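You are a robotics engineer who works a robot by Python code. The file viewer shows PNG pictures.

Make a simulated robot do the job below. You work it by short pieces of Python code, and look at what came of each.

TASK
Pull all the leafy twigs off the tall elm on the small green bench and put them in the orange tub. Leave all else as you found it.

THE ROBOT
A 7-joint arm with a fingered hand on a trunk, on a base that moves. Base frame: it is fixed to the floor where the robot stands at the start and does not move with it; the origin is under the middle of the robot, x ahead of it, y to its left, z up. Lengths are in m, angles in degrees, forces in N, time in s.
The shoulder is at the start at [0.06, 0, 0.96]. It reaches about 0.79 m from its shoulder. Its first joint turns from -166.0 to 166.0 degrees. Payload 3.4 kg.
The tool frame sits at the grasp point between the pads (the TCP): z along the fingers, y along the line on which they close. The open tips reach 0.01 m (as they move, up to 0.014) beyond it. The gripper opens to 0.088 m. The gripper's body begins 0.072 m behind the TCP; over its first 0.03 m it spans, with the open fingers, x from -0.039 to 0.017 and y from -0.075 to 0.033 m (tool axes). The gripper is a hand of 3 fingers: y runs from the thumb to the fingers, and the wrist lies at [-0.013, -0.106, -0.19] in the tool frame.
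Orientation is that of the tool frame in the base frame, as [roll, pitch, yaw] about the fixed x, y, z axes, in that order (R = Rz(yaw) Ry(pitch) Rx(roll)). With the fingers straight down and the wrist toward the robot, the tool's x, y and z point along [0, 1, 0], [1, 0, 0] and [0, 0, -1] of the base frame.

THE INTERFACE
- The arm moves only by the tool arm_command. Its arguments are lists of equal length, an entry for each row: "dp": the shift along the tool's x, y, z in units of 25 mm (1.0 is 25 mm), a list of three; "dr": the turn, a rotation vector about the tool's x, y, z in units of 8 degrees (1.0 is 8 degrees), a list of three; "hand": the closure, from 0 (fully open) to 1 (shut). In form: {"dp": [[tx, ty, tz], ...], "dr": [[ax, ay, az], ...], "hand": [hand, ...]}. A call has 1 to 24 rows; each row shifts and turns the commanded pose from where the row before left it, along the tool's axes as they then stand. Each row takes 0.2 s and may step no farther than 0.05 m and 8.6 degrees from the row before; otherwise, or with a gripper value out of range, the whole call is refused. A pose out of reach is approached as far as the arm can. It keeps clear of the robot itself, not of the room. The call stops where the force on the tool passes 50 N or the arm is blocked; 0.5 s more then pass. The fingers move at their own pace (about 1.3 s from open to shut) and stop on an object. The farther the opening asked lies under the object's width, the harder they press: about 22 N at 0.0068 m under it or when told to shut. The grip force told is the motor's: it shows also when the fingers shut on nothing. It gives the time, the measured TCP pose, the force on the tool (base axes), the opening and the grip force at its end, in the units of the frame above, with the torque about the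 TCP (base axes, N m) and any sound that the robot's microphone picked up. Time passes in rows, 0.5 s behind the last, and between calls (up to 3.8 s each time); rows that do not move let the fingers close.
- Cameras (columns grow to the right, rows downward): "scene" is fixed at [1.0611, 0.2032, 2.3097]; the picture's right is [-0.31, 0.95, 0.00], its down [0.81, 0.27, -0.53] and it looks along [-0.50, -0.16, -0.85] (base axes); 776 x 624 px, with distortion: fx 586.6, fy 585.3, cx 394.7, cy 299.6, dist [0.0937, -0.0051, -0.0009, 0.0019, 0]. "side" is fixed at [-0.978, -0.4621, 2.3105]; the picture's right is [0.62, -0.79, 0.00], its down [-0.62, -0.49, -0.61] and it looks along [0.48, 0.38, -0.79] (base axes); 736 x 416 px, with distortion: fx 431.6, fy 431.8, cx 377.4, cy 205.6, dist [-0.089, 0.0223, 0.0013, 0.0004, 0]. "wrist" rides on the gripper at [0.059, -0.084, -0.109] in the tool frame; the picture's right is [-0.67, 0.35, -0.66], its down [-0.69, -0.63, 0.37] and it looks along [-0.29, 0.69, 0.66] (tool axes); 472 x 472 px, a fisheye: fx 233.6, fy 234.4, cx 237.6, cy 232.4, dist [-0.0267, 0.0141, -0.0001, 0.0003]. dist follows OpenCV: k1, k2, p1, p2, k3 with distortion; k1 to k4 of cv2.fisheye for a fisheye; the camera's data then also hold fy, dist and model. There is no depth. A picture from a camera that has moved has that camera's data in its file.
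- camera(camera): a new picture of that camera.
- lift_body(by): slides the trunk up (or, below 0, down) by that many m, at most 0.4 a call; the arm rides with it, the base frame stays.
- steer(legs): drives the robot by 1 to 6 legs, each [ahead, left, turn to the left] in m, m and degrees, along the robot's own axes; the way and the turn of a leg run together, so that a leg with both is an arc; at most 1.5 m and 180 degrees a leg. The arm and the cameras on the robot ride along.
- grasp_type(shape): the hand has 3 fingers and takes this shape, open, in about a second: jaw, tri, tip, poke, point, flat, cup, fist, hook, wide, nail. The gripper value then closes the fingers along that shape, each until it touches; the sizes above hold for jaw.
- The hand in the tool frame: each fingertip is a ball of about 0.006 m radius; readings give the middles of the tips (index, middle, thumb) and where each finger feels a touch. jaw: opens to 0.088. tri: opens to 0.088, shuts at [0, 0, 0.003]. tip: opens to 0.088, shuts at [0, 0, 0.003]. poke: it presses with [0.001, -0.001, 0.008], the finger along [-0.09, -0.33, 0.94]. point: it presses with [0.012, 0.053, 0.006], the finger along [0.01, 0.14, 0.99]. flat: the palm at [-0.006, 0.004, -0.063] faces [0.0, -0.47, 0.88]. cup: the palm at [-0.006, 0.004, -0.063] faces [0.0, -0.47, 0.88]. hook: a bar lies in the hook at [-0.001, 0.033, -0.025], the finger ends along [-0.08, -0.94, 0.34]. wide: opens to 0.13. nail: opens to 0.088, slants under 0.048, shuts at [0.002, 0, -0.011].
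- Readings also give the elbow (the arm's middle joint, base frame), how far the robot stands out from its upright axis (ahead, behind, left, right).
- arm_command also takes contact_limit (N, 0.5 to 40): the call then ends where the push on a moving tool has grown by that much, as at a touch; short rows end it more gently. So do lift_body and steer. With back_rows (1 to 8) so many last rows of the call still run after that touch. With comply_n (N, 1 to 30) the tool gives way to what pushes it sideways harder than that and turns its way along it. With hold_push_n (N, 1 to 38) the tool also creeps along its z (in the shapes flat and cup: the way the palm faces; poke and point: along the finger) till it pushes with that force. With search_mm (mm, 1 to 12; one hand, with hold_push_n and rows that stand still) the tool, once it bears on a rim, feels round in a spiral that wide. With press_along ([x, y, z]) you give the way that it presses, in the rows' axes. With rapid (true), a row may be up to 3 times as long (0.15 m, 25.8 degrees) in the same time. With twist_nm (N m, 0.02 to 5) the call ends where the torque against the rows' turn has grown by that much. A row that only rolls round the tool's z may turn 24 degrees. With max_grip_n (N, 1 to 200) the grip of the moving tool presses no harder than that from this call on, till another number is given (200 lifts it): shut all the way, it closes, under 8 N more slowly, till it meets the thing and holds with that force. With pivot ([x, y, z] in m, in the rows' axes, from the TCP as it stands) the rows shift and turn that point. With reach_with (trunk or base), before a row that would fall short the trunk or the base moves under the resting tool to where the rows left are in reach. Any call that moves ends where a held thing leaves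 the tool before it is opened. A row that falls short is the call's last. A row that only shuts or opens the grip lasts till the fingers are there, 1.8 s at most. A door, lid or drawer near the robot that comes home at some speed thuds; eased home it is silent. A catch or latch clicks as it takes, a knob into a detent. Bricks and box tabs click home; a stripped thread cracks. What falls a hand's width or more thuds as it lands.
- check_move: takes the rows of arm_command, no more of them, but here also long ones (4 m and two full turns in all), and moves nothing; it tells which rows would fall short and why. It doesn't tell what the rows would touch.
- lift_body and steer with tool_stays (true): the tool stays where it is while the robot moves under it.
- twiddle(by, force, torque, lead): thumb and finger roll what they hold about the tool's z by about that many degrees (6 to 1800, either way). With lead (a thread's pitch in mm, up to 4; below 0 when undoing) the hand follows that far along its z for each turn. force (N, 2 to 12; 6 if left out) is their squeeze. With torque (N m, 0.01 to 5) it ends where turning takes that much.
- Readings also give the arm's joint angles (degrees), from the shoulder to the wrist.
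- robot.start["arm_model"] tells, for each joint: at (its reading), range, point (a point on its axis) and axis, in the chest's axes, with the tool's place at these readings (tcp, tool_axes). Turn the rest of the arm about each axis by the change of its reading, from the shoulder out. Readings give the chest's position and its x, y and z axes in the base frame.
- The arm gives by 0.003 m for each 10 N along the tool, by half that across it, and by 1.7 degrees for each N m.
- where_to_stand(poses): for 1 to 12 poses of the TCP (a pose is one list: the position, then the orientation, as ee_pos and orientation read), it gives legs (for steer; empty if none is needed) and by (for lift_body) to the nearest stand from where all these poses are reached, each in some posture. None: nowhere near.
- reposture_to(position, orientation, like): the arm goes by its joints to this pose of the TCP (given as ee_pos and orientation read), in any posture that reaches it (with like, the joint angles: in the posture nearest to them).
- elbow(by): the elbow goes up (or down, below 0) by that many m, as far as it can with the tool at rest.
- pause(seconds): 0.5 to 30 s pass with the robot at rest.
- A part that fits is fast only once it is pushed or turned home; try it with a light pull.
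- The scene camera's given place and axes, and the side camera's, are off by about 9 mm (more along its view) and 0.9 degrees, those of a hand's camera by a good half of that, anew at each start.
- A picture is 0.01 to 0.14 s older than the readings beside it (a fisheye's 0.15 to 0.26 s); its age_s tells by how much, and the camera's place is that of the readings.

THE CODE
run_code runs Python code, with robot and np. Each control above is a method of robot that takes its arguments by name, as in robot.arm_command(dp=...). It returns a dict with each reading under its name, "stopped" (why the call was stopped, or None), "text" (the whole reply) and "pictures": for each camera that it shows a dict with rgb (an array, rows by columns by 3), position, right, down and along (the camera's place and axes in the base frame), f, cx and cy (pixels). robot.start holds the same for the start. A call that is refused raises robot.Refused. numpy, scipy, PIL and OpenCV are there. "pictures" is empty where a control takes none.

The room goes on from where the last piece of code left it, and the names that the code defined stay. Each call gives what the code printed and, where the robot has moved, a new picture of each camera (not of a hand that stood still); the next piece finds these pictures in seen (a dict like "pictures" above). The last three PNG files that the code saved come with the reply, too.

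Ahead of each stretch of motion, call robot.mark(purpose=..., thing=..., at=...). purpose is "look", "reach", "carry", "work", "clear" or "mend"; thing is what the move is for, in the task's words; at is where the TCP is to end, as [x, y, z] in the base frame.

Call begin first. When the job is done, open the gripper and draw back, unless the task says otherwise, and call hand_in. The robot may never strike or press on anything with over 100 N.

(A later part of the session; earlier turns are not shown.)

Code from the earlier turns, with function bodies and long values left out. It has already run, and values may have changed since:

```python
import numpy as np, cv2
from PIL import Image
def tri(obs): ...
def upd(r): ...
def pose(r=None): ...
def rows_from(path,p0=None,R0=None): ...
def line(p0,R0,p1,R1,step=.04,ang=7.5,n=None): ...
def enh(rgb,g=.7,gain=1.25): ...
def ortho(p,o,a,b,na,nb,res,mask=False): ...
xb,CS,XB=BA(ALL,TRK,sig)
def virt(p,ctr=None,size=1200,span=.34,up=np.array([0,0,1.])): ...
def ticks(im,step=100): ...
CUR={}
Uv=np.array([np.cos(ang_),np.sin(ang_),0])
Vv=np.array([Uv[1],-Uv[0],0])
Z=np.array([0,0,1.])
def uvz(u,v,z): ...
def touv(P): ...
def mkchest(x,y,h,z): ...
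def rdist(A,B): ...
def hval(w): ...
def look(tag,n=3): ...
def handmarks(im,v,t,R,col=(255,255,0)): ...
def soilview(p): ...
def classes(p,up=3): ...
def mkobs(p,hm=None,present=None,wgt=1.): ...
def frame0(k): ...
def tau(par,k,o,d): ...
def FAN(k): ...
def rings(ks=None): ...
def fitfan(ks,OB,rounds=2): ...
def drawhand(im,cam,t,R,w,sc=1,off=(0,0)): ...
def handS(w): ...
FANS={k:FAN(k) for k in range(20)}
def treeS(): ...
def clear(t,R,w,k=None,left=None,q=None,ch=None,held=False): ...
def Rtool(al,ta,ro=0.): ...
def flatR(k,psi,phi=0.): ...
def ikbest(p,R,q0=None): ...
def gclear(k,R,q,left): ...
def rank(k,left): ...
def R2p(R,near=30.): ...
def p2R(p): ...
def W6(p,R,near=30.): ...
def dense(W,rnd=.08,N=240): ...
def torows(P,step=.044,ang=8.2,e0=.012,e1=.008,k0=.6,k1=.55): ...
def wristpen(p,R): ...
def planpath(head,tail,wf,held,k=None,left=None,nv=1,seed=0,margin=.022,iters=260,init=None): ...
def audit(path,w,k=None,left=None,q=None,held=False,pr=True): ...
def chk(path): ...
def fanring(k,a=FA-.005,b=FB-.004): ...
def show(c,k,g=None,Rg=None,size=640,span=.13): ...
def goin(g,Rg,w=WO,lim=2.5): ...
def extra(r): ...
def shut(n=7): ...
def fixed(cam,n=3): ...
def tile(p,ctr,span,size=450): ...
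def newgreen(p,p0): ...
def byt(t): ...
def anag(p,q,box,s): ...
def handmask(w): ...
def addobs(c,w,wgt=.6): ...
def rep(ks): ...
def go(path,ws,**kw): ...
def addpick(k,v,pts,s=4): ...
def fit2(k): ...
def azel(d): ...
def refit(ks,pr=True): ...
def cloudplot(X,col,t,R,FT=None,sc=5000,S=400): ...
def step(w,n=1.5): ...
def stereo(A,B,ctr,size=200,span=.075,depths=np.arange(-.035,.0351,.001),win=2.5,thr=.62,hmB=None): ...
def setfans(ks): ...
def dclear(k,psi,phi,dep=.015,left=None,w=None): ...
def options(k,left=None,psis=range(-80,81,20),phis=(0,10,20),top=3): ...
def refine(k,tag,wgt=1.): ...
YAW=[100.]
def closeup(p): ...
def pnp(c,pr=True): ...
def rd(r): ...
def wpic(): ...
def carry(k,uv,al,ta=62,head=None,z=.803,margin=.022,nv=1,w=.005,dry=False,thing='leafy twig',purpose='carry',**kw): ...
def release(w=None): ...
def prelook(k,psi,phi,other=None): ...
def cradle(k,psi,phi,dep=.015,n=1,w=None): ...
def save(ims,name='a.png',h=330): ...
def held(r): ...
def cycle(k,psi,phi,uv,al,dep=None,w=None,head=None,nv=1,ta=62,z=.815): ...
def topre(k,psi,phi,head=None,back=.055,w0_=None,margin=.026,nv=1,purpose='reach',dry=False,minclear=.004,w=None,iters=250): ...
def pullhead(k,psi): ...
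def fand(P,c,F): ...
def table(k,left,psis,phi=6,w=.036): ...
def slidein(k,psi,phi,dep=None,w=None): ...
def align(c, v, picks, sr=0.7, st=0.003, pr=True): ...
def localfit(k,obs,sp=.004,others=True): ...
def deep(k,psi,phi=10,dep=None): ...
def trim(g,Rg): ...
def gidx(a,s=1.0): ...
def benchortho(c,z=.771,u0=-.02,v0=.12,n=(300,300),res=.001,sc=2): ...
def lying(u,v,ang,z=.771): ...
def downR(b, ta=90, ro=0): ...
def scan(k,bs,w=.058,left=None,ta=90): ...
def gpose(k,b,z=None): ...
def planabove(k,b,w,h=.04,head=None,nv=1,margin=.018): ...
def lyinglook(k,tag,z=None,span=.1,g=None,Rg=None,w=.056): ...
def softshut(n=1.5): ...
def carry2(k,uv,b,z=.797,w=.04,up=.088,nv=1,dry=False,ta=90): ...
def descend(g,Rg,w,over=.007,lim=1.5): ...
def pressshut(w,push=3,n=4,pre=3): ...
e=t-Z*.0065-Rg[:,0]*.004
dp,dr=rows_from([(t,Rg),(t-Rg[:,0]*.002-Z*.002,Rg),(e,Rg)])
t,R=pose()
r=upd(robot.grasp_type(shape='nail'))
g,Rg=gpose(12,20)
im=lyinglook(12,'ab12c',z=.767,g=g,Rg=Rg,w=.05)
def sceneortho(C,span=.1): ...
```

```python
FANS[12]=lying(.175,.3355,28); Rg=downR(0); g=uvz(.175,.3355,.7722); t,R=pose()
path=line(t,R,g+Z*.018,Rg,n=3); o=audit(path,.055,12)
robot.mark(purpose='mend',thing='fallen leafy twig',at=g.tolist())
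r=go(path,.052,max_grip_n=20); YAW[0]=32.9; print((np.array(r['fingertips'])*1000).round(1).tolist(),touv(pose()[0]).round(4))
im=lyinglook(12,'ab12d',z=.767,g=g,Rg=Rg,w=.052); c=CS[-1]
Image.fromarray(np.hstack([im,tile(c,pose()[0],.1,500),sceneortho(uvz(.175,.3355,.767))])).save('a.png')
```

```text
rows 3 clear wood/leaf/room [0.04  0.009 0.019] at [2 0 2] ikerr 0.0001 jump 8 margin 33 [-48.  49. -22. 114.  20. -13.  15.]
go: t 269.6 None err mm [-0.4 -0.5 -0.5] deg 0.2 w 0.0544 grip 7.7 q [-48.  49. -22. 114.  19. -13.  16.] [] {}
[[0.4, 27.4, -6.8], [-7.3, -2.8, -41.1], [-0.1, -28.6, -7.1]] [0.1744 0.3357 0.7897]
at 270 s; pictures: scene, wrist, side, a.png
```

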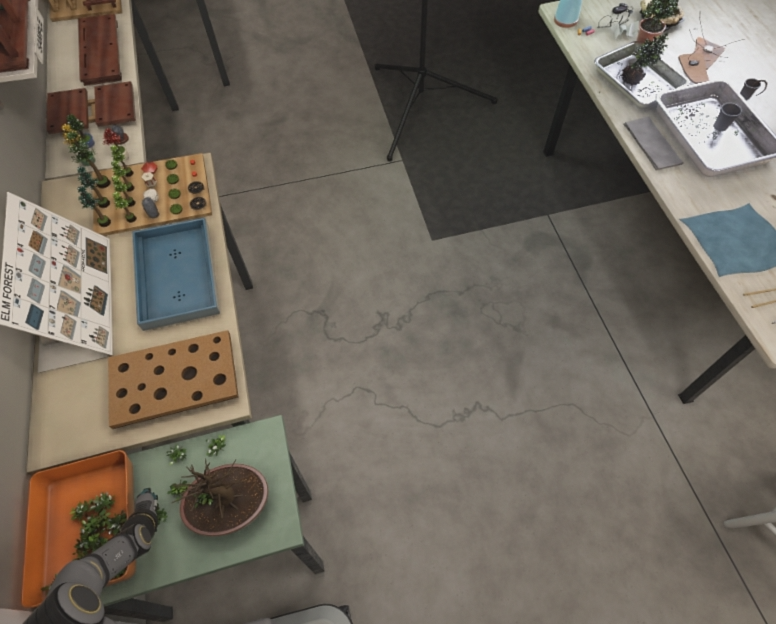

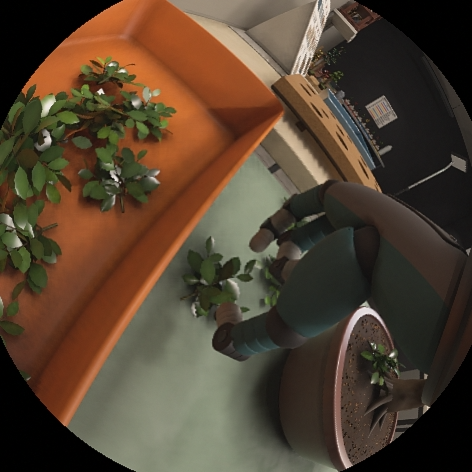

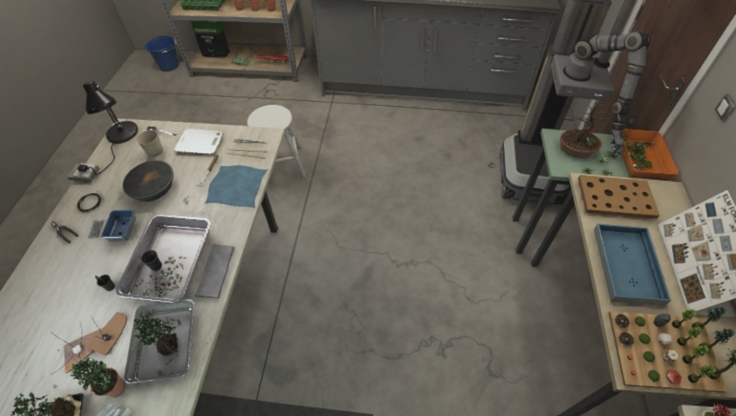

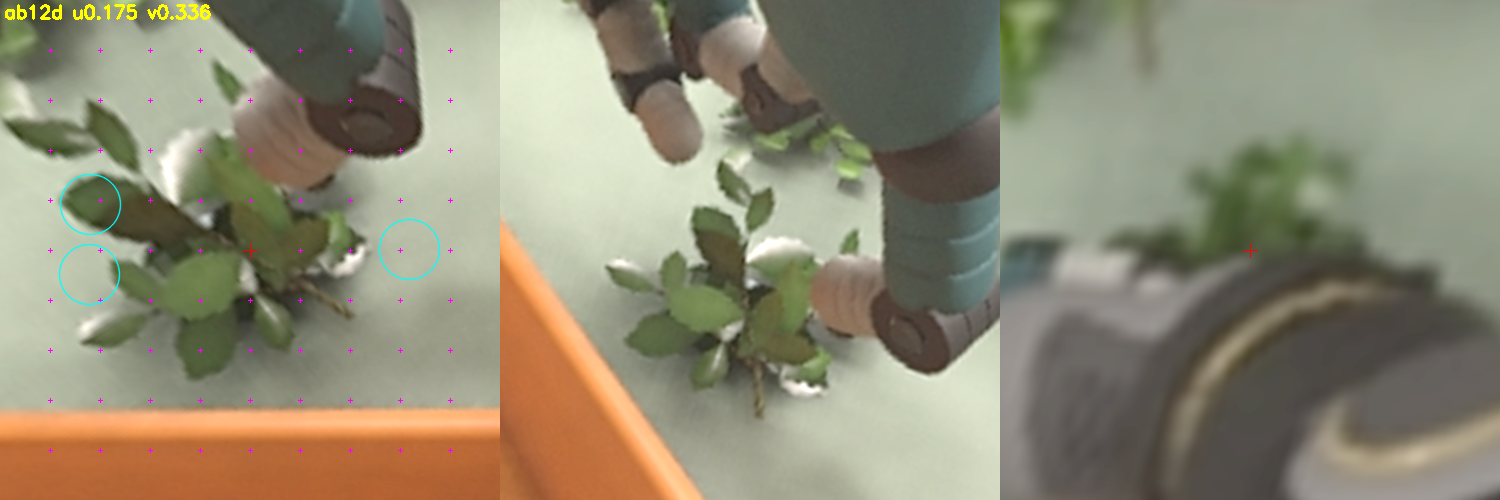

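```python
g=uvz(.1735,.334,.763)
r=descend(g,Rg,.057,over=.007)
Image.fromarray(tile(wpic(),pose()[0],.1,600)).save('a.png')
```

```text
descend t 271.3 stopped in row 5: the force on uvz [0.1746 0.3326 0.7701] F [-0.1, 0.5, 0.9] touch None [[0.0012, 0.0346, -0.0062], [-0.0072, -0.003, -0.0404], [0.0001, -0.035, -0.0055]]
at 271 s; pictures: scene, wrist, side, a.png
```

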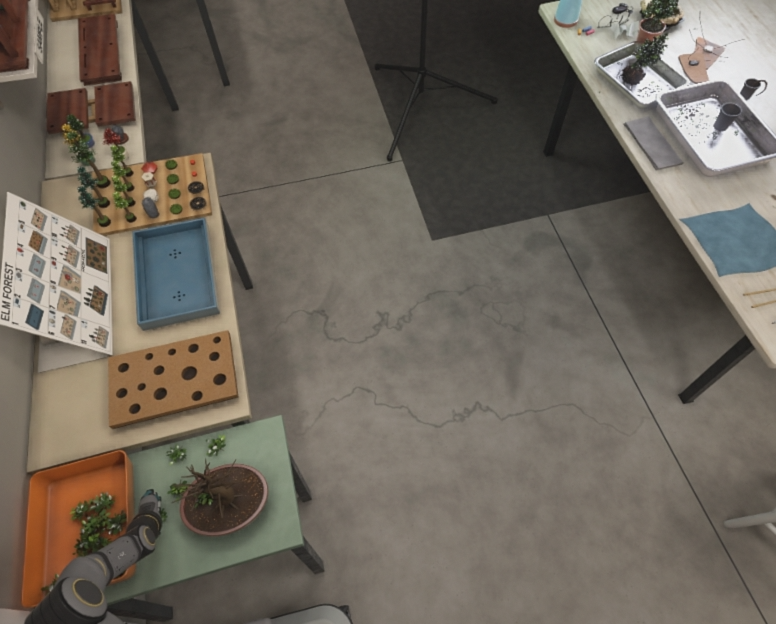

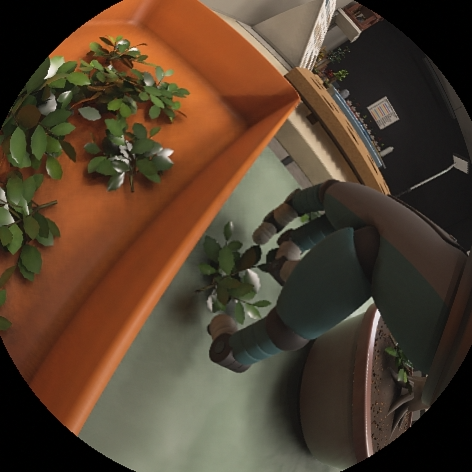

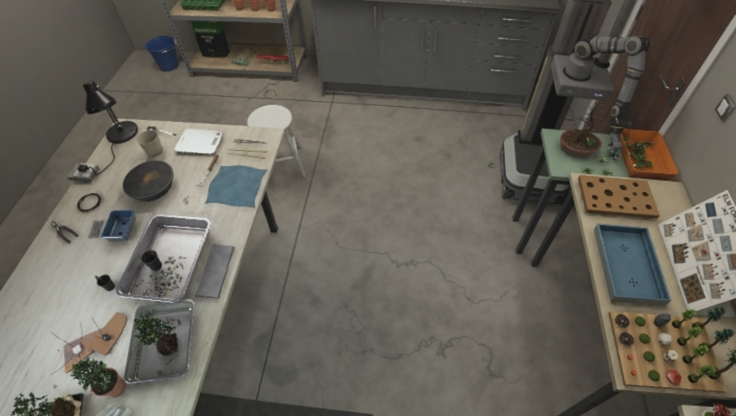

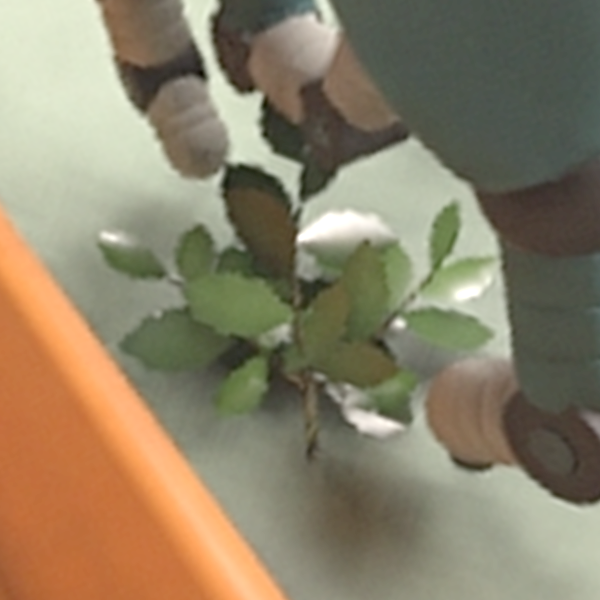

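```python
r=upd(robot.arm_command(dp=[[0,0,0]]*5,dr=[[0,0,0]]*5,hand=[hval(.057)]*5,hold_push_n=3)); rd(r)
print(touv(pose()[0]).round(4),(np.array(r['fingertips'])*1000).round(1).tolist(),r['torque'])
Image.fromarray(tile(wpic(),pose()[0],.1,600)).save('a.png')
```

```text
t 272.5 w 0.0564 grip 0.0 F [-0.74, 0.04, 2.56] [35.0, -3.0, -35.0] {'touch': [None, [-7.3, 17.4, -19.6], None]} None
[0.1745 0.3343 0.77  ] [[1.2, 34.6, -6.2], [-7.2, -3.0, -40.4], [0.1, -35.0, -5.5]] [-0.03, 0.02, 0.03]
at 273 s; pictures: scene, wrist, side, a.png
```

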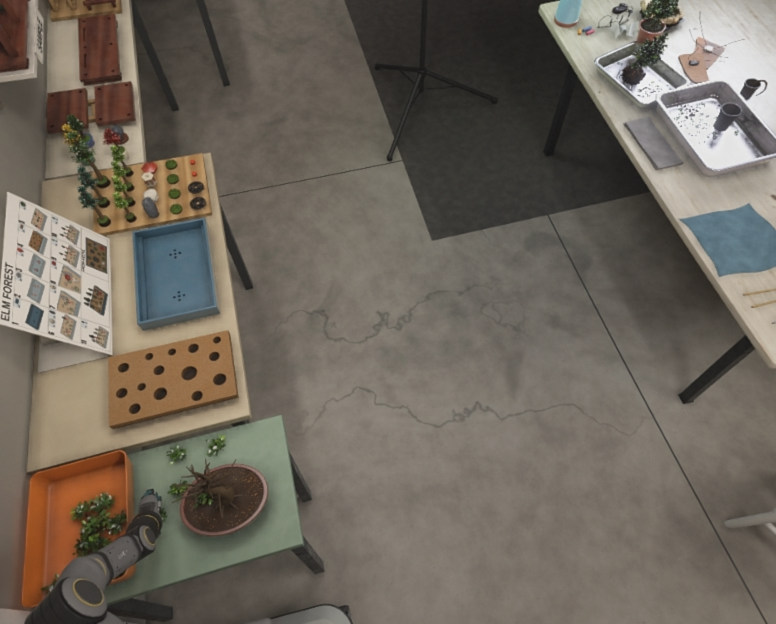

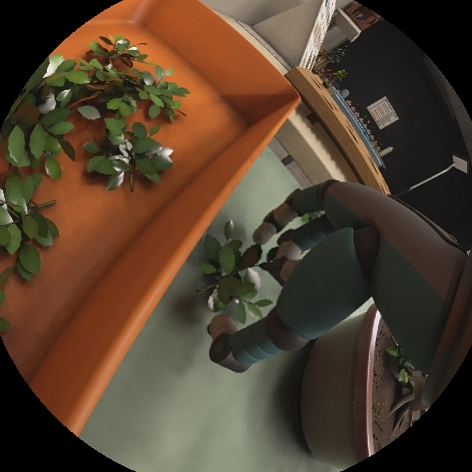

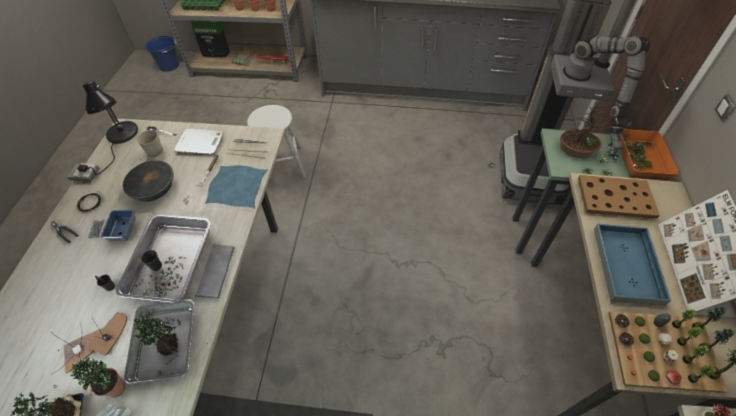

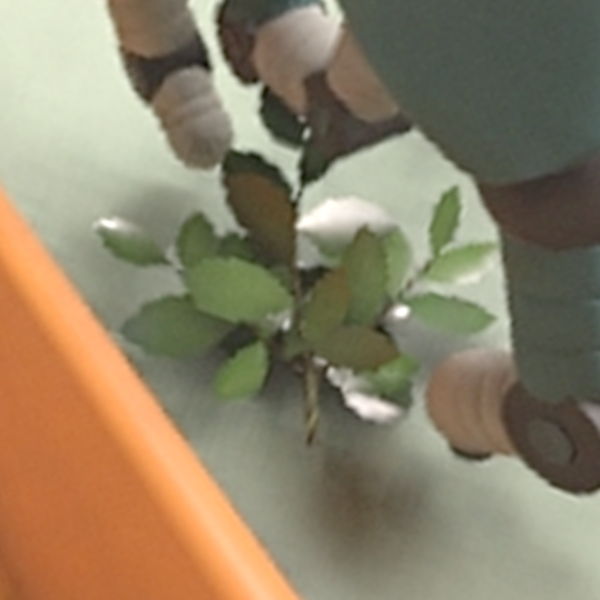

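```python
c3=look('at12n',3); P=uvz(.172,.333,.775)
VV=[virt(c,P,600,.085) for c in (byt('ab12c'),byt('ab12d'),c3)]
Image.fromarray(np.hstack([ticks(enh(v['rgb'],.6,1.35)) for v in VV])).save('a.png')
for v in VV: print(touv(np.array(v['position'])).round(3))
# low-angle views of the other lying twigs
ims=[]
for k in (13,1,6):
    for tg in ('ab12','ab12c','pre0'):
        im=tile(byt(tg),FANS[k][0],.09,300).copy(); cv2.putText(im,f'{k} {tg}',(4,18),0,.6,(255,255,0),2); ims.append(im)
Image.fromarray(np.vstack([np.hstack(ims[i::3]) for i in range(3)])).save('b.png')
```

```text
[0.206 0.411 0.895]
[0.251 0.392 0.893]
[0.251 0.39  0.872]
at 273 s; pictures: a.png, b.png
```

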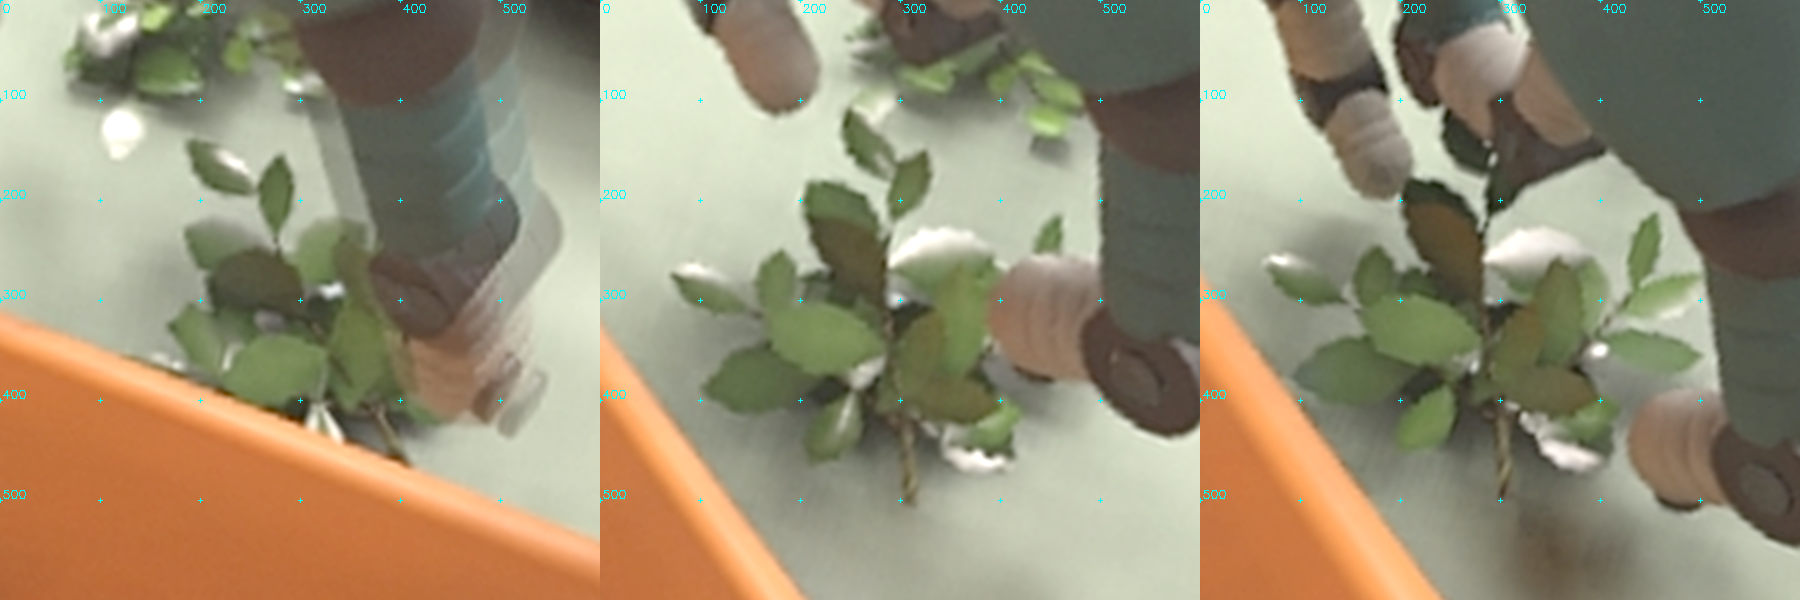

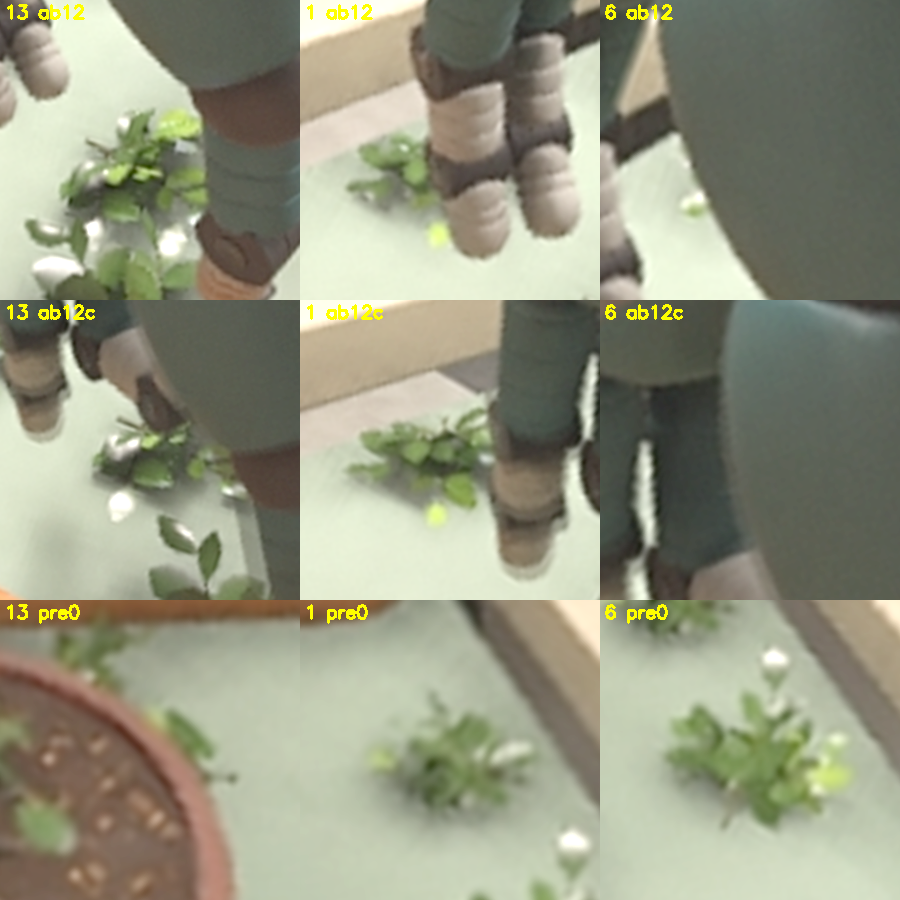

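```python
F={'tipleaf':[(191,142),(247,108),None],'leaf2tip':[(281,155),(326,151),None],'leaf2base':[(277,235),(292,218),(290,215)],'hub':[(372,402),(303,415),(298,408)],'stalk':[(412,467),(310,503),(306,492)],'lefttip':[None,(72,275),(66,262)],'left2':[None,(100,388),(96,380)],'rtip':[None,(459,215),(456,213)],'bigleaf':[(272,370),(222,335),(218,328)],'lowleaf':[None,(215,461),(208,451)],'rlow':[None,(405,468),(400,465)],'dark':[(255,282),(245,245),(243,238)]}
for n,ps in F.items():
    X,res=tri([(v,np.array(p,float)) for v,p in zip(VV,ps) if p]); q=touv(X); print(n,((q-[.175,.335,.761])*1000).round(1),[np.abs(x).max() for x in res])
t,R=pose(); print('touch',((touv(t+R@np.array([-.0073,.0174,-.0196]))-[.175,.335,.761])*1000).round(1))
```

```text
tipleaf [-20.2  -5.8  35.3] [np.float64(1.2), np.float64(1.0)]
leaf2tip [ -9.9 -11.5  31.8] [np.float64(1.6), np.float64(1.4)]
leaf2base [-6.7 -3.1 26.4] [np.float64(3.9), np.float64(2.5), np.float64(0.9)]
hub [12.3  9.2 13.4] [np.float64(1.3), np.float64(0.9), np.float64(1.6)]
stalk [20.2 13.7  7.6] [np.float64(5.4), np.float64(5.7), np.float64(1.4)]
lefttip [-14.8  25.9  27.6] [np.float64(1.7), np.float64(1.7)]
left2 [-7.5 28.1 12.9] [np.float64(0.2), np.float64(0.2)]
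rtip [  5.9 -22.   26.2] [np.float64(1.7), np.float64(1.7)]
bigleaf [-0.4 13.  19.7] [np.float64(2.1), np.float64(2.0), np.float64(0.3)]
lowleaf [11.7 22.5 13.9] [np.float64(0.3), np.float64(0.4)]
rlow [24.4  1.6  8.4] [np.float64(2.2), np.float64(2.3)]
dark [-6.1  5.1 26.8] [np.float64(5.9), np.float64(3.3), np.float64(1.7)]
touch [-17.9  -7.9  28.7]
at 273 s; pictures: none, as the robot has not moved
```

```python
FANS[12]=lying(.1725,.3365,30,.775)
scan(12,range(-60,1,10),w=.066)
scan(12,range(80,131,10),w=.066)
for k in (1,4,6,9,8,11,12,13): print(k,touv(CUR[k][-1]).round(3),'wood end',touv(CUR[k][np.argmin(np.abs(np.linalg.norm(CUR[k]-CUR[k][-1],axis=1)-.028))]).round(3))
```

```text
12 b -60 wood/leaf [-40.  41.] side -8 ik None None
12 b -50 wood/leaf [-28.  45.] side -7 ik None None
12 b -40 wood/leaf [-12.  46.] side -2 ik None None
12 b -30 wood/leaf [ 3. 37.] side 4 ik None None
12 b -20 wood/leaf [17. 28.] side 10 ik None None
12 b -10 wood/leaf [29. 19.] side 18 ik None None
12 b 0 wood/leaf [39. 11.] side 21 ik None None
12 b 80 wood/leaf [43.  7.] side -1 ik (38, [-43.0, 67.0, -9.0, 74.0, -29.0, 60.0, 134.0]) 41
12 b 90 wood/leaf [44. 13.] side -2 ik (34, [-41.0, 70.0, -9.0, 67.0, -24.0, 67.0, 138.0]) 37
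12 b 100 wood/leaf [43. 20.] side -1 ik (30, [-39.0, 73.0, -9.0, 60.0, -19.0, 74.0, 142.0]) 32
12 b 110 wood/leaf [44. 27.] side 1 ik (26, [-38.0, 77.0, -10.0, 52.0, -13.0, 80.0, 146.0]) 27
12 b 120 wood/leaf [47. 34.] side 4 ik (21, [-36.0, 81.0, -11.0, 44.0, -7.0, 87.0, 151.0]) 22
12 b 130 wood/leaf [51. 41.] side 8 ik (15, [-34.0, 86.0, -14.0, 36.0, -0.0, 93.0, 157.0]) 17
1 [0.157 0.272 0.919] wood end [0.169 0.249 0.915]
4 [0.212 0.276 0.941] wood end [0.208 0.248 0.939]
6 [0.125 0.213 0.963] wood end [0.147 0.2   0.956]
9 [0.182 0.261 0.999] wood end [0.187 0.234 0.993]
8 [0.271 0.211 0.982] wood end [0.246 0.2   0.977]
11 [0.13  0.15  1.016] wood end [0.156 0.154 1.007]
12 [0.181 0.09  1.019] wood end [0.186 0.115 1.009]
13 [0.23  0.234 1.019] wood end [0.217 0.21  1.008]
at 273 s; pictures: none, as the robot has not moved
```

```python
t,R=pose(); g,Rg=gpose(12,118)
robot.mark(purpose='mend',thing='fallen leafy twig',at=g.tolist())
r=go([(t+Z*s,R) for s in (.012,.035,.06)],.057)
r=upd(robot.grasp_type(shape='jaw'))
t,R=pose(); w0=W6(t,R,YAW[0]); wg=W6(g,Rg,32.9-118)
P=dense([w0,(w0+wg)/2*[1,1,0,1,1,1]+np.r_[-Vv[:2]*.012,.845,0,0,0],wg+np.r_[-Vv*.008+Z*.06,0,0,0],wg+np.r_[-Vv*.002+Z*.04,0,0,0]])
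path=torows(P,step=.04); ws=[.075,.07]+[.066]*(len(path)-2); o=audit(path,[.088,.08]+ws[2:]); print(o[0].T.round(3))
dp,dr=rows_from(path+[(g,Rg)]); print(robot.check_move(dp=dp,dr=dr,hand=[.25]*len(dp))['text'][:400])
```

```text
go: t 273.7 None err mm [-1.8  1.  -1.7] deg 0.1 w 0.0565 grip 0.1 q [-50.  42. -25. 117.  18.  -9.  14.] [] {}
rows 17 clear wood/leaf/room [0.022 0.028 0.005] at [ 8 16 16] ikerr 0.0001 jump 9 margin 24 [-57.  87. -60.  53.  38.  91. 130.]
[[0.034 0.034 0.035 0.036 0.032 0.028 0.025 0.023 0.022 0.022 0.024 0.027 0.032 0.036 0.041 0.051 0.058]
 [0.041 0.039 0.041 0.041 0.041 0.042 0.042 0.043 0.043 0.041 0.041 0.043 0.045 0.046 0.044 0.035 0.028]
 [0.037 0.033 0.032 0.029 0.027 0.025 0.023 0.02  0.017 0.015 0.014 0.012 0.01  0.009 0.01  0.008 0.005]]
every row is in reach
fingertips at the last pose, as now bent (base frame): [[0.943, -0.42, 0.769], [0.957, -0.421, 0.768], [0.955, -0.515, 0.771]]
at 275 s; pictures: scene, wrist, side
```

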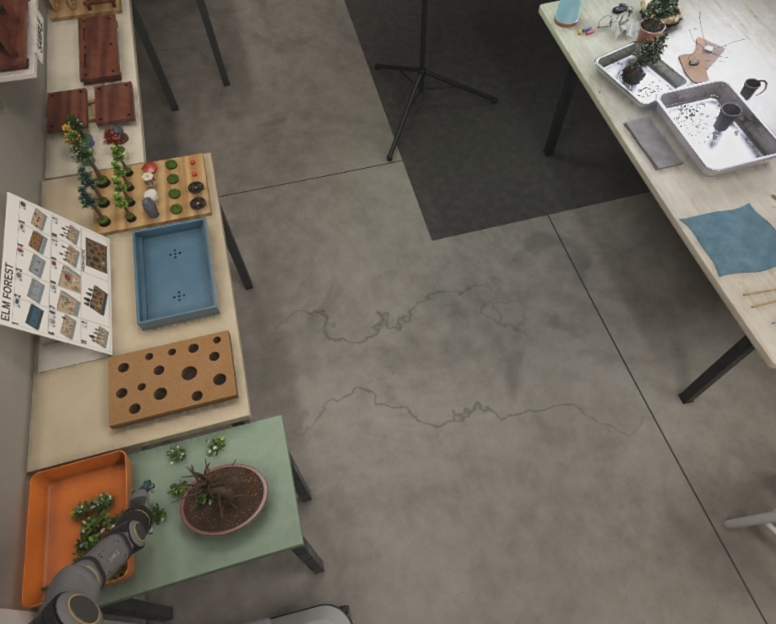

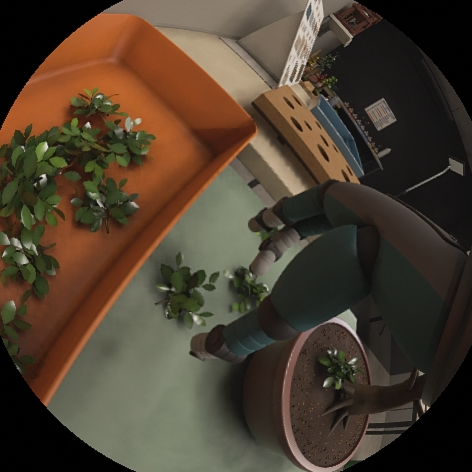

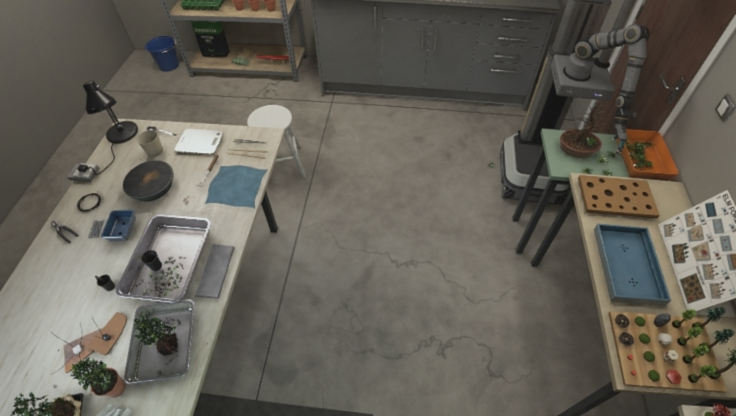

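```python
c4=look('lift12',2)
r=go(path,ws,max_grip_n=20); YAW[0]=wg[3]
im=lyinglook(12,'ab12e',z=.775,g=g,Rg=Rg,w=.066)
Image.fromarray(np.hstack([im,tile(CS[-1],FANS[12][0],.1,500),sceneortho(FANS[12][0])])).save('a.png'); print(touv(pose()[0]).round(4),r['fingertips'])
```

```text
go: t 278.5 None err mm [ 0.7 -2.2  0.8] deg 0.1 w 0.0672 grip 0.1 q [-56.  85. -57.  52.  36.  91. 131.] [] {}
[0.1703 0.3359 0.813 ] [[0.0049, 0.0388, 0.0031], [-0.0095, 0.0384, 0.0022], [0.0001, -0.0388, 0.0035]]
at 278 s; pictures: scene, wrist, side, a.png
```

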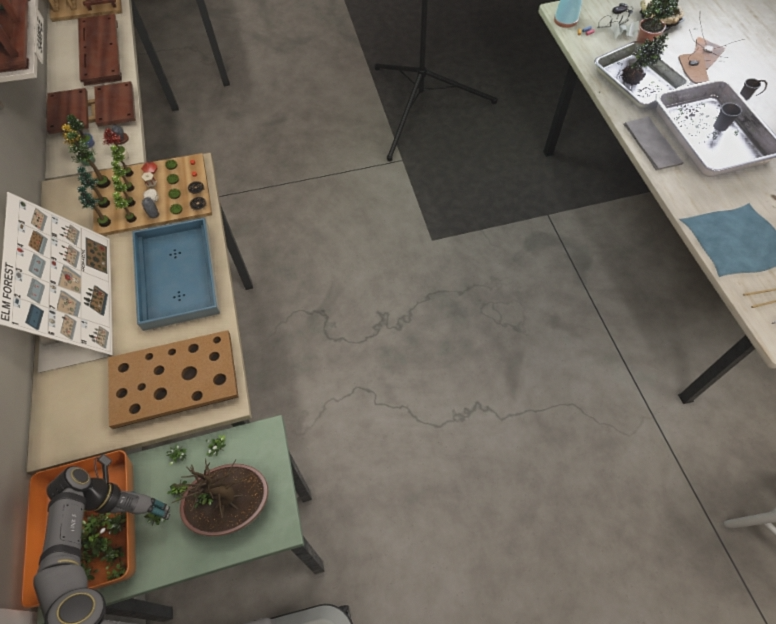

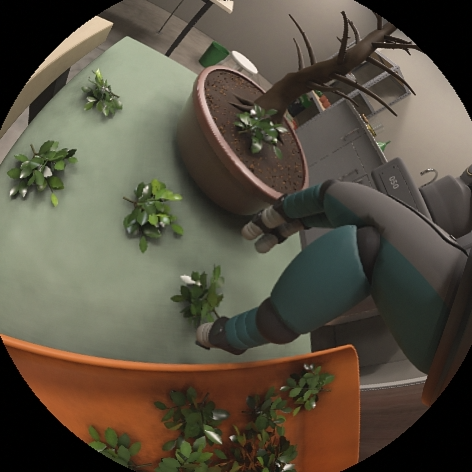

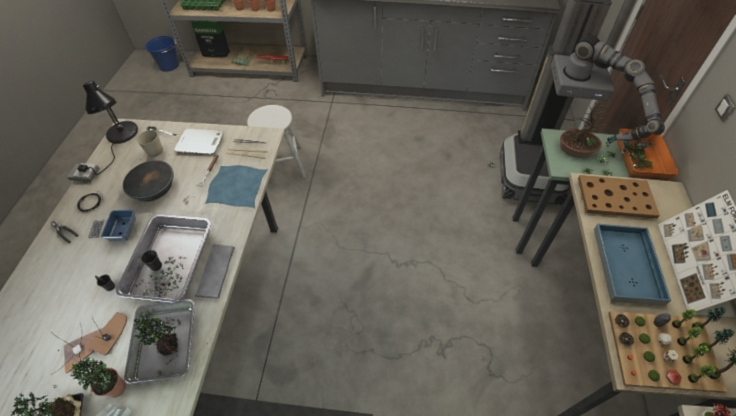

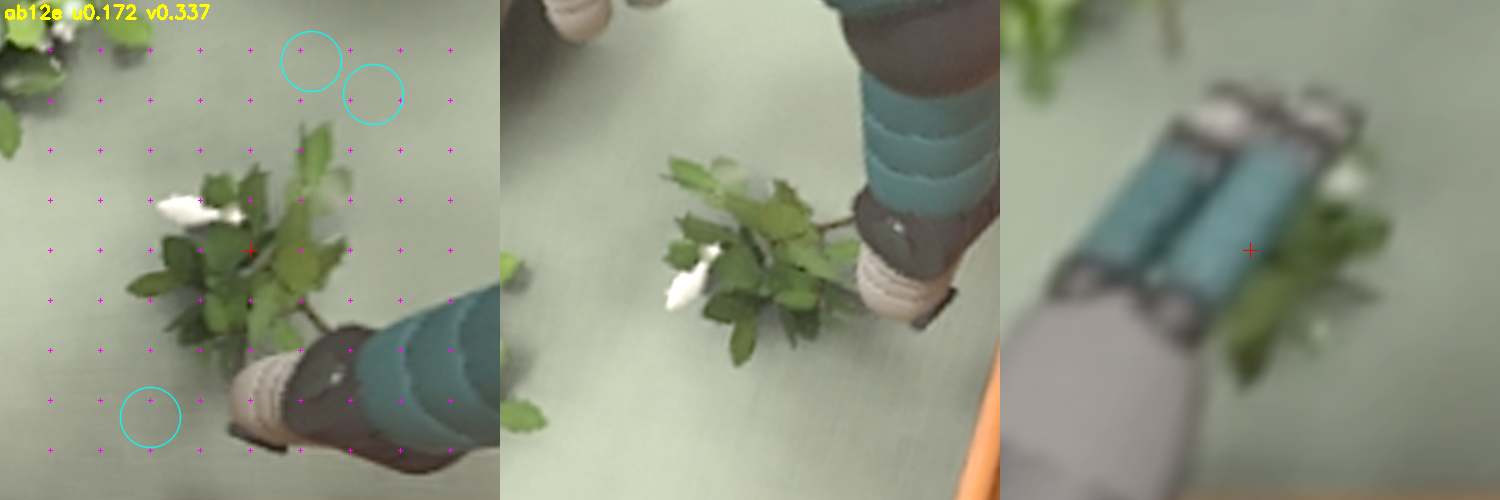

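```python
g=g+Vv*.0005
r=descend(g,Rg,.066,over=.005)
def pressshut(w,push=2,n=3,pre=1,post=2):
    m=pre+1+post
    r=upd(robot.arm_command(dp=[[0,0,0]]*m,dr=[[0,0,0]]*m,hand=[hval(w)]*pre+[1.]*(post+1),hold_push_n=push,max_grip_n=n)); rd(r)
    print(touv(pose()[0]).round(4),(np.array(r['fingertips'])*1000).round(1).tolist()); return r
if pose()[0][2]<.774: r=pressshut(.066)
Image.fromarray(tile(wpic(),pose()[0],.1,600)).save('a.png')
```

```text
descend t 281.3 stopped in row 8: the force on uvz [0.1726 0.3347 0.7707] F [-0.2, -0.8, 0.1] touch None [[0.0049, 0.0388, 0.0031], [-0.0095, 0.0384, 0.0022], [0.0001, -0.0388, 0.0035]]
t 283.9 w 0.0101 grip 0.0 F [-0.14, 0.27, 1.88] [6.0, 7.0, -15.0] {'touch': [[8.3, 7.2, 10.1], None, None]} None
[0.1728 0.3329 0.7707] [[4.6, 6.3, 4.7], [-8.9, 6.8, 2.8], [0.4, -14.6, 1.8]]
at 284 s; pictures: scene, wrist, side, a.png
```

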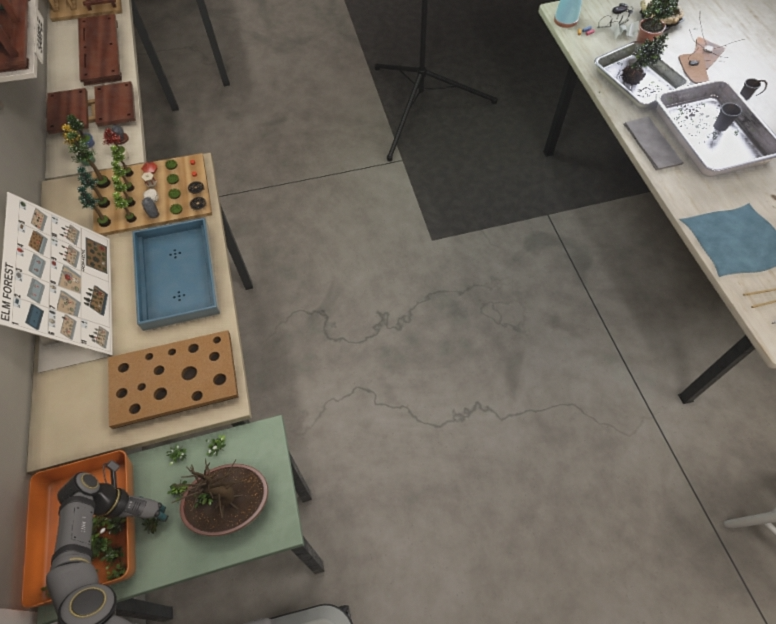

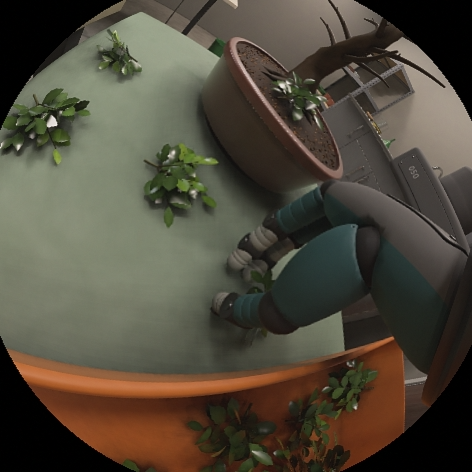

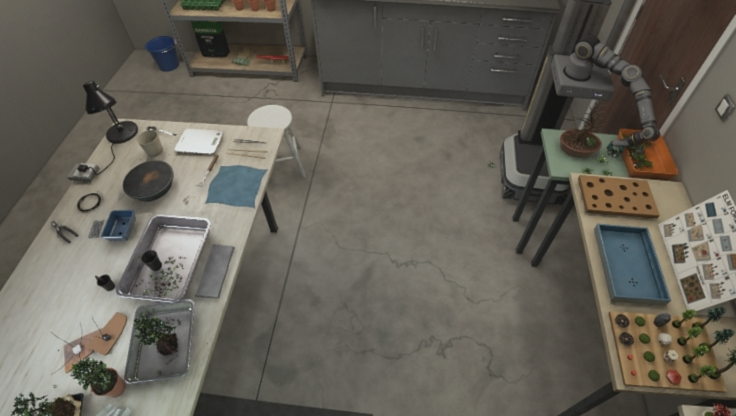

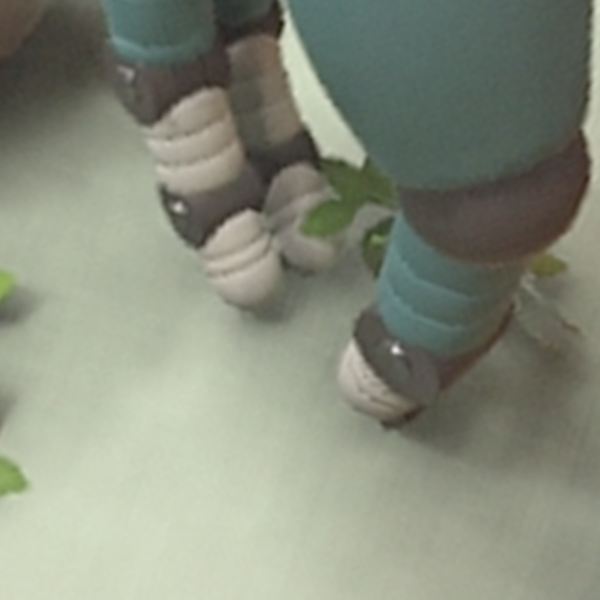

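```python
c5=look('low12',3)
t,R=pose(); robot.mark(purpose='mend',thing='fallen leafy twig',at=(t+Z*.045).tolist())
r=go([(t+Z*s-Vv*.003*(s>.02),R) for s in (.008,.022,.036,.045)],[.012,.012,.04,.06],max_grip_n=20)
FANS[12]=lying(.2,.35,30,.775)
im=lyinglook(12,'ab12f',z=.775,span=.12)
Image.fromarray(np.hstack([im,tile(CS[-1],FANS[12][0],.1,500),sceneortho(FANS[12][0],.12)])).save('a.png')
```

```text
go: t 285.3 None err mm [ 0.6 -2.2 -0.9] deg 0.1 w 0.0554 grip 0.0 q [-56.  84. -56.  54.  34.  90. 130.] [] {}
at 285 s; pictures: scene, wrist, side, a.png
```

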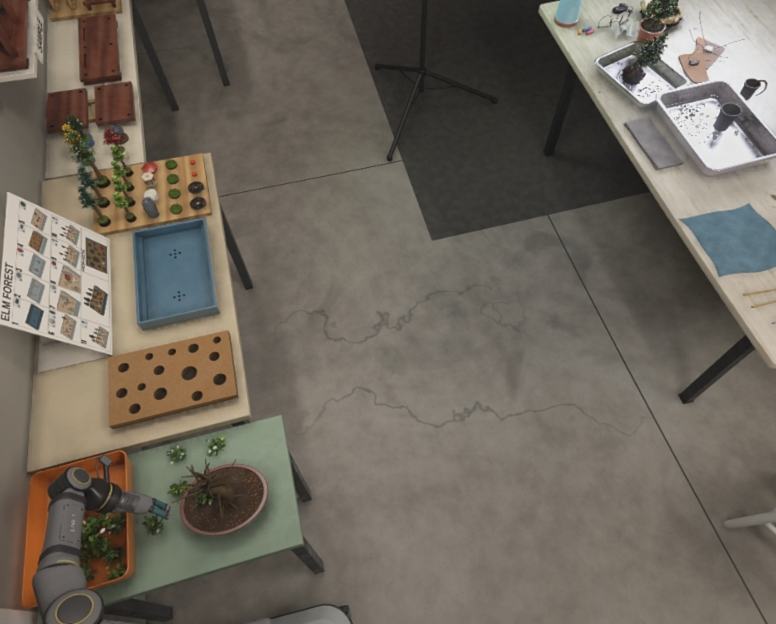

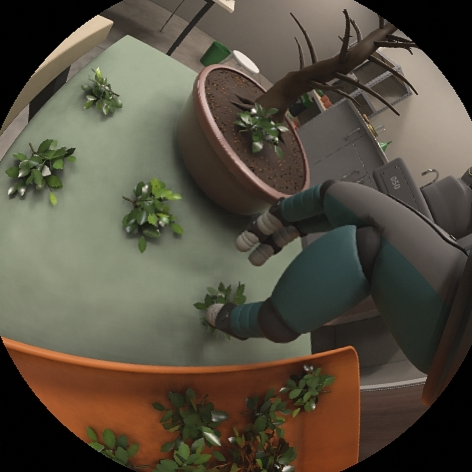

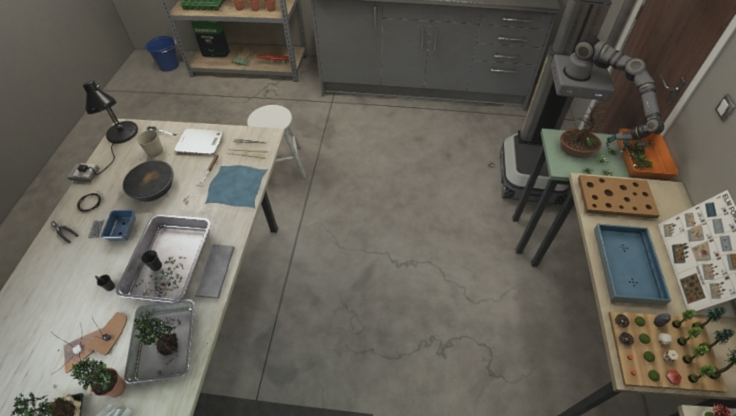

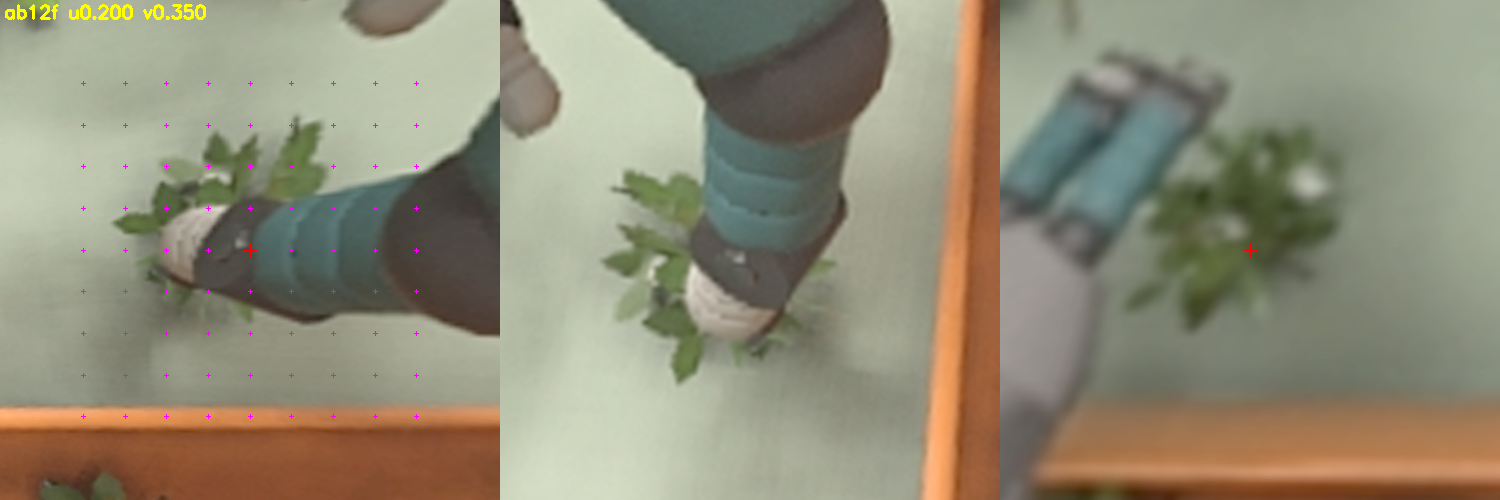

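```python
import time
ims=[]
for k in (13,1,6,16):
    row=[]
    for tg in ('low12','ab12e','lift12','pre11','pre14'):
        im=tile(byt(tg),FANS[k][0]+Z*.004,.075,380).copy(); cv2.putText(im,f'{k} {tg}',(4,18),0,.6,(255,255,0),2); row.append(im)
    ims.append(np.hstack(row))
Image.fromarray(np.vstack(ims)).save('a.png')
```

```text
at 285 s; pictures: a.png
```

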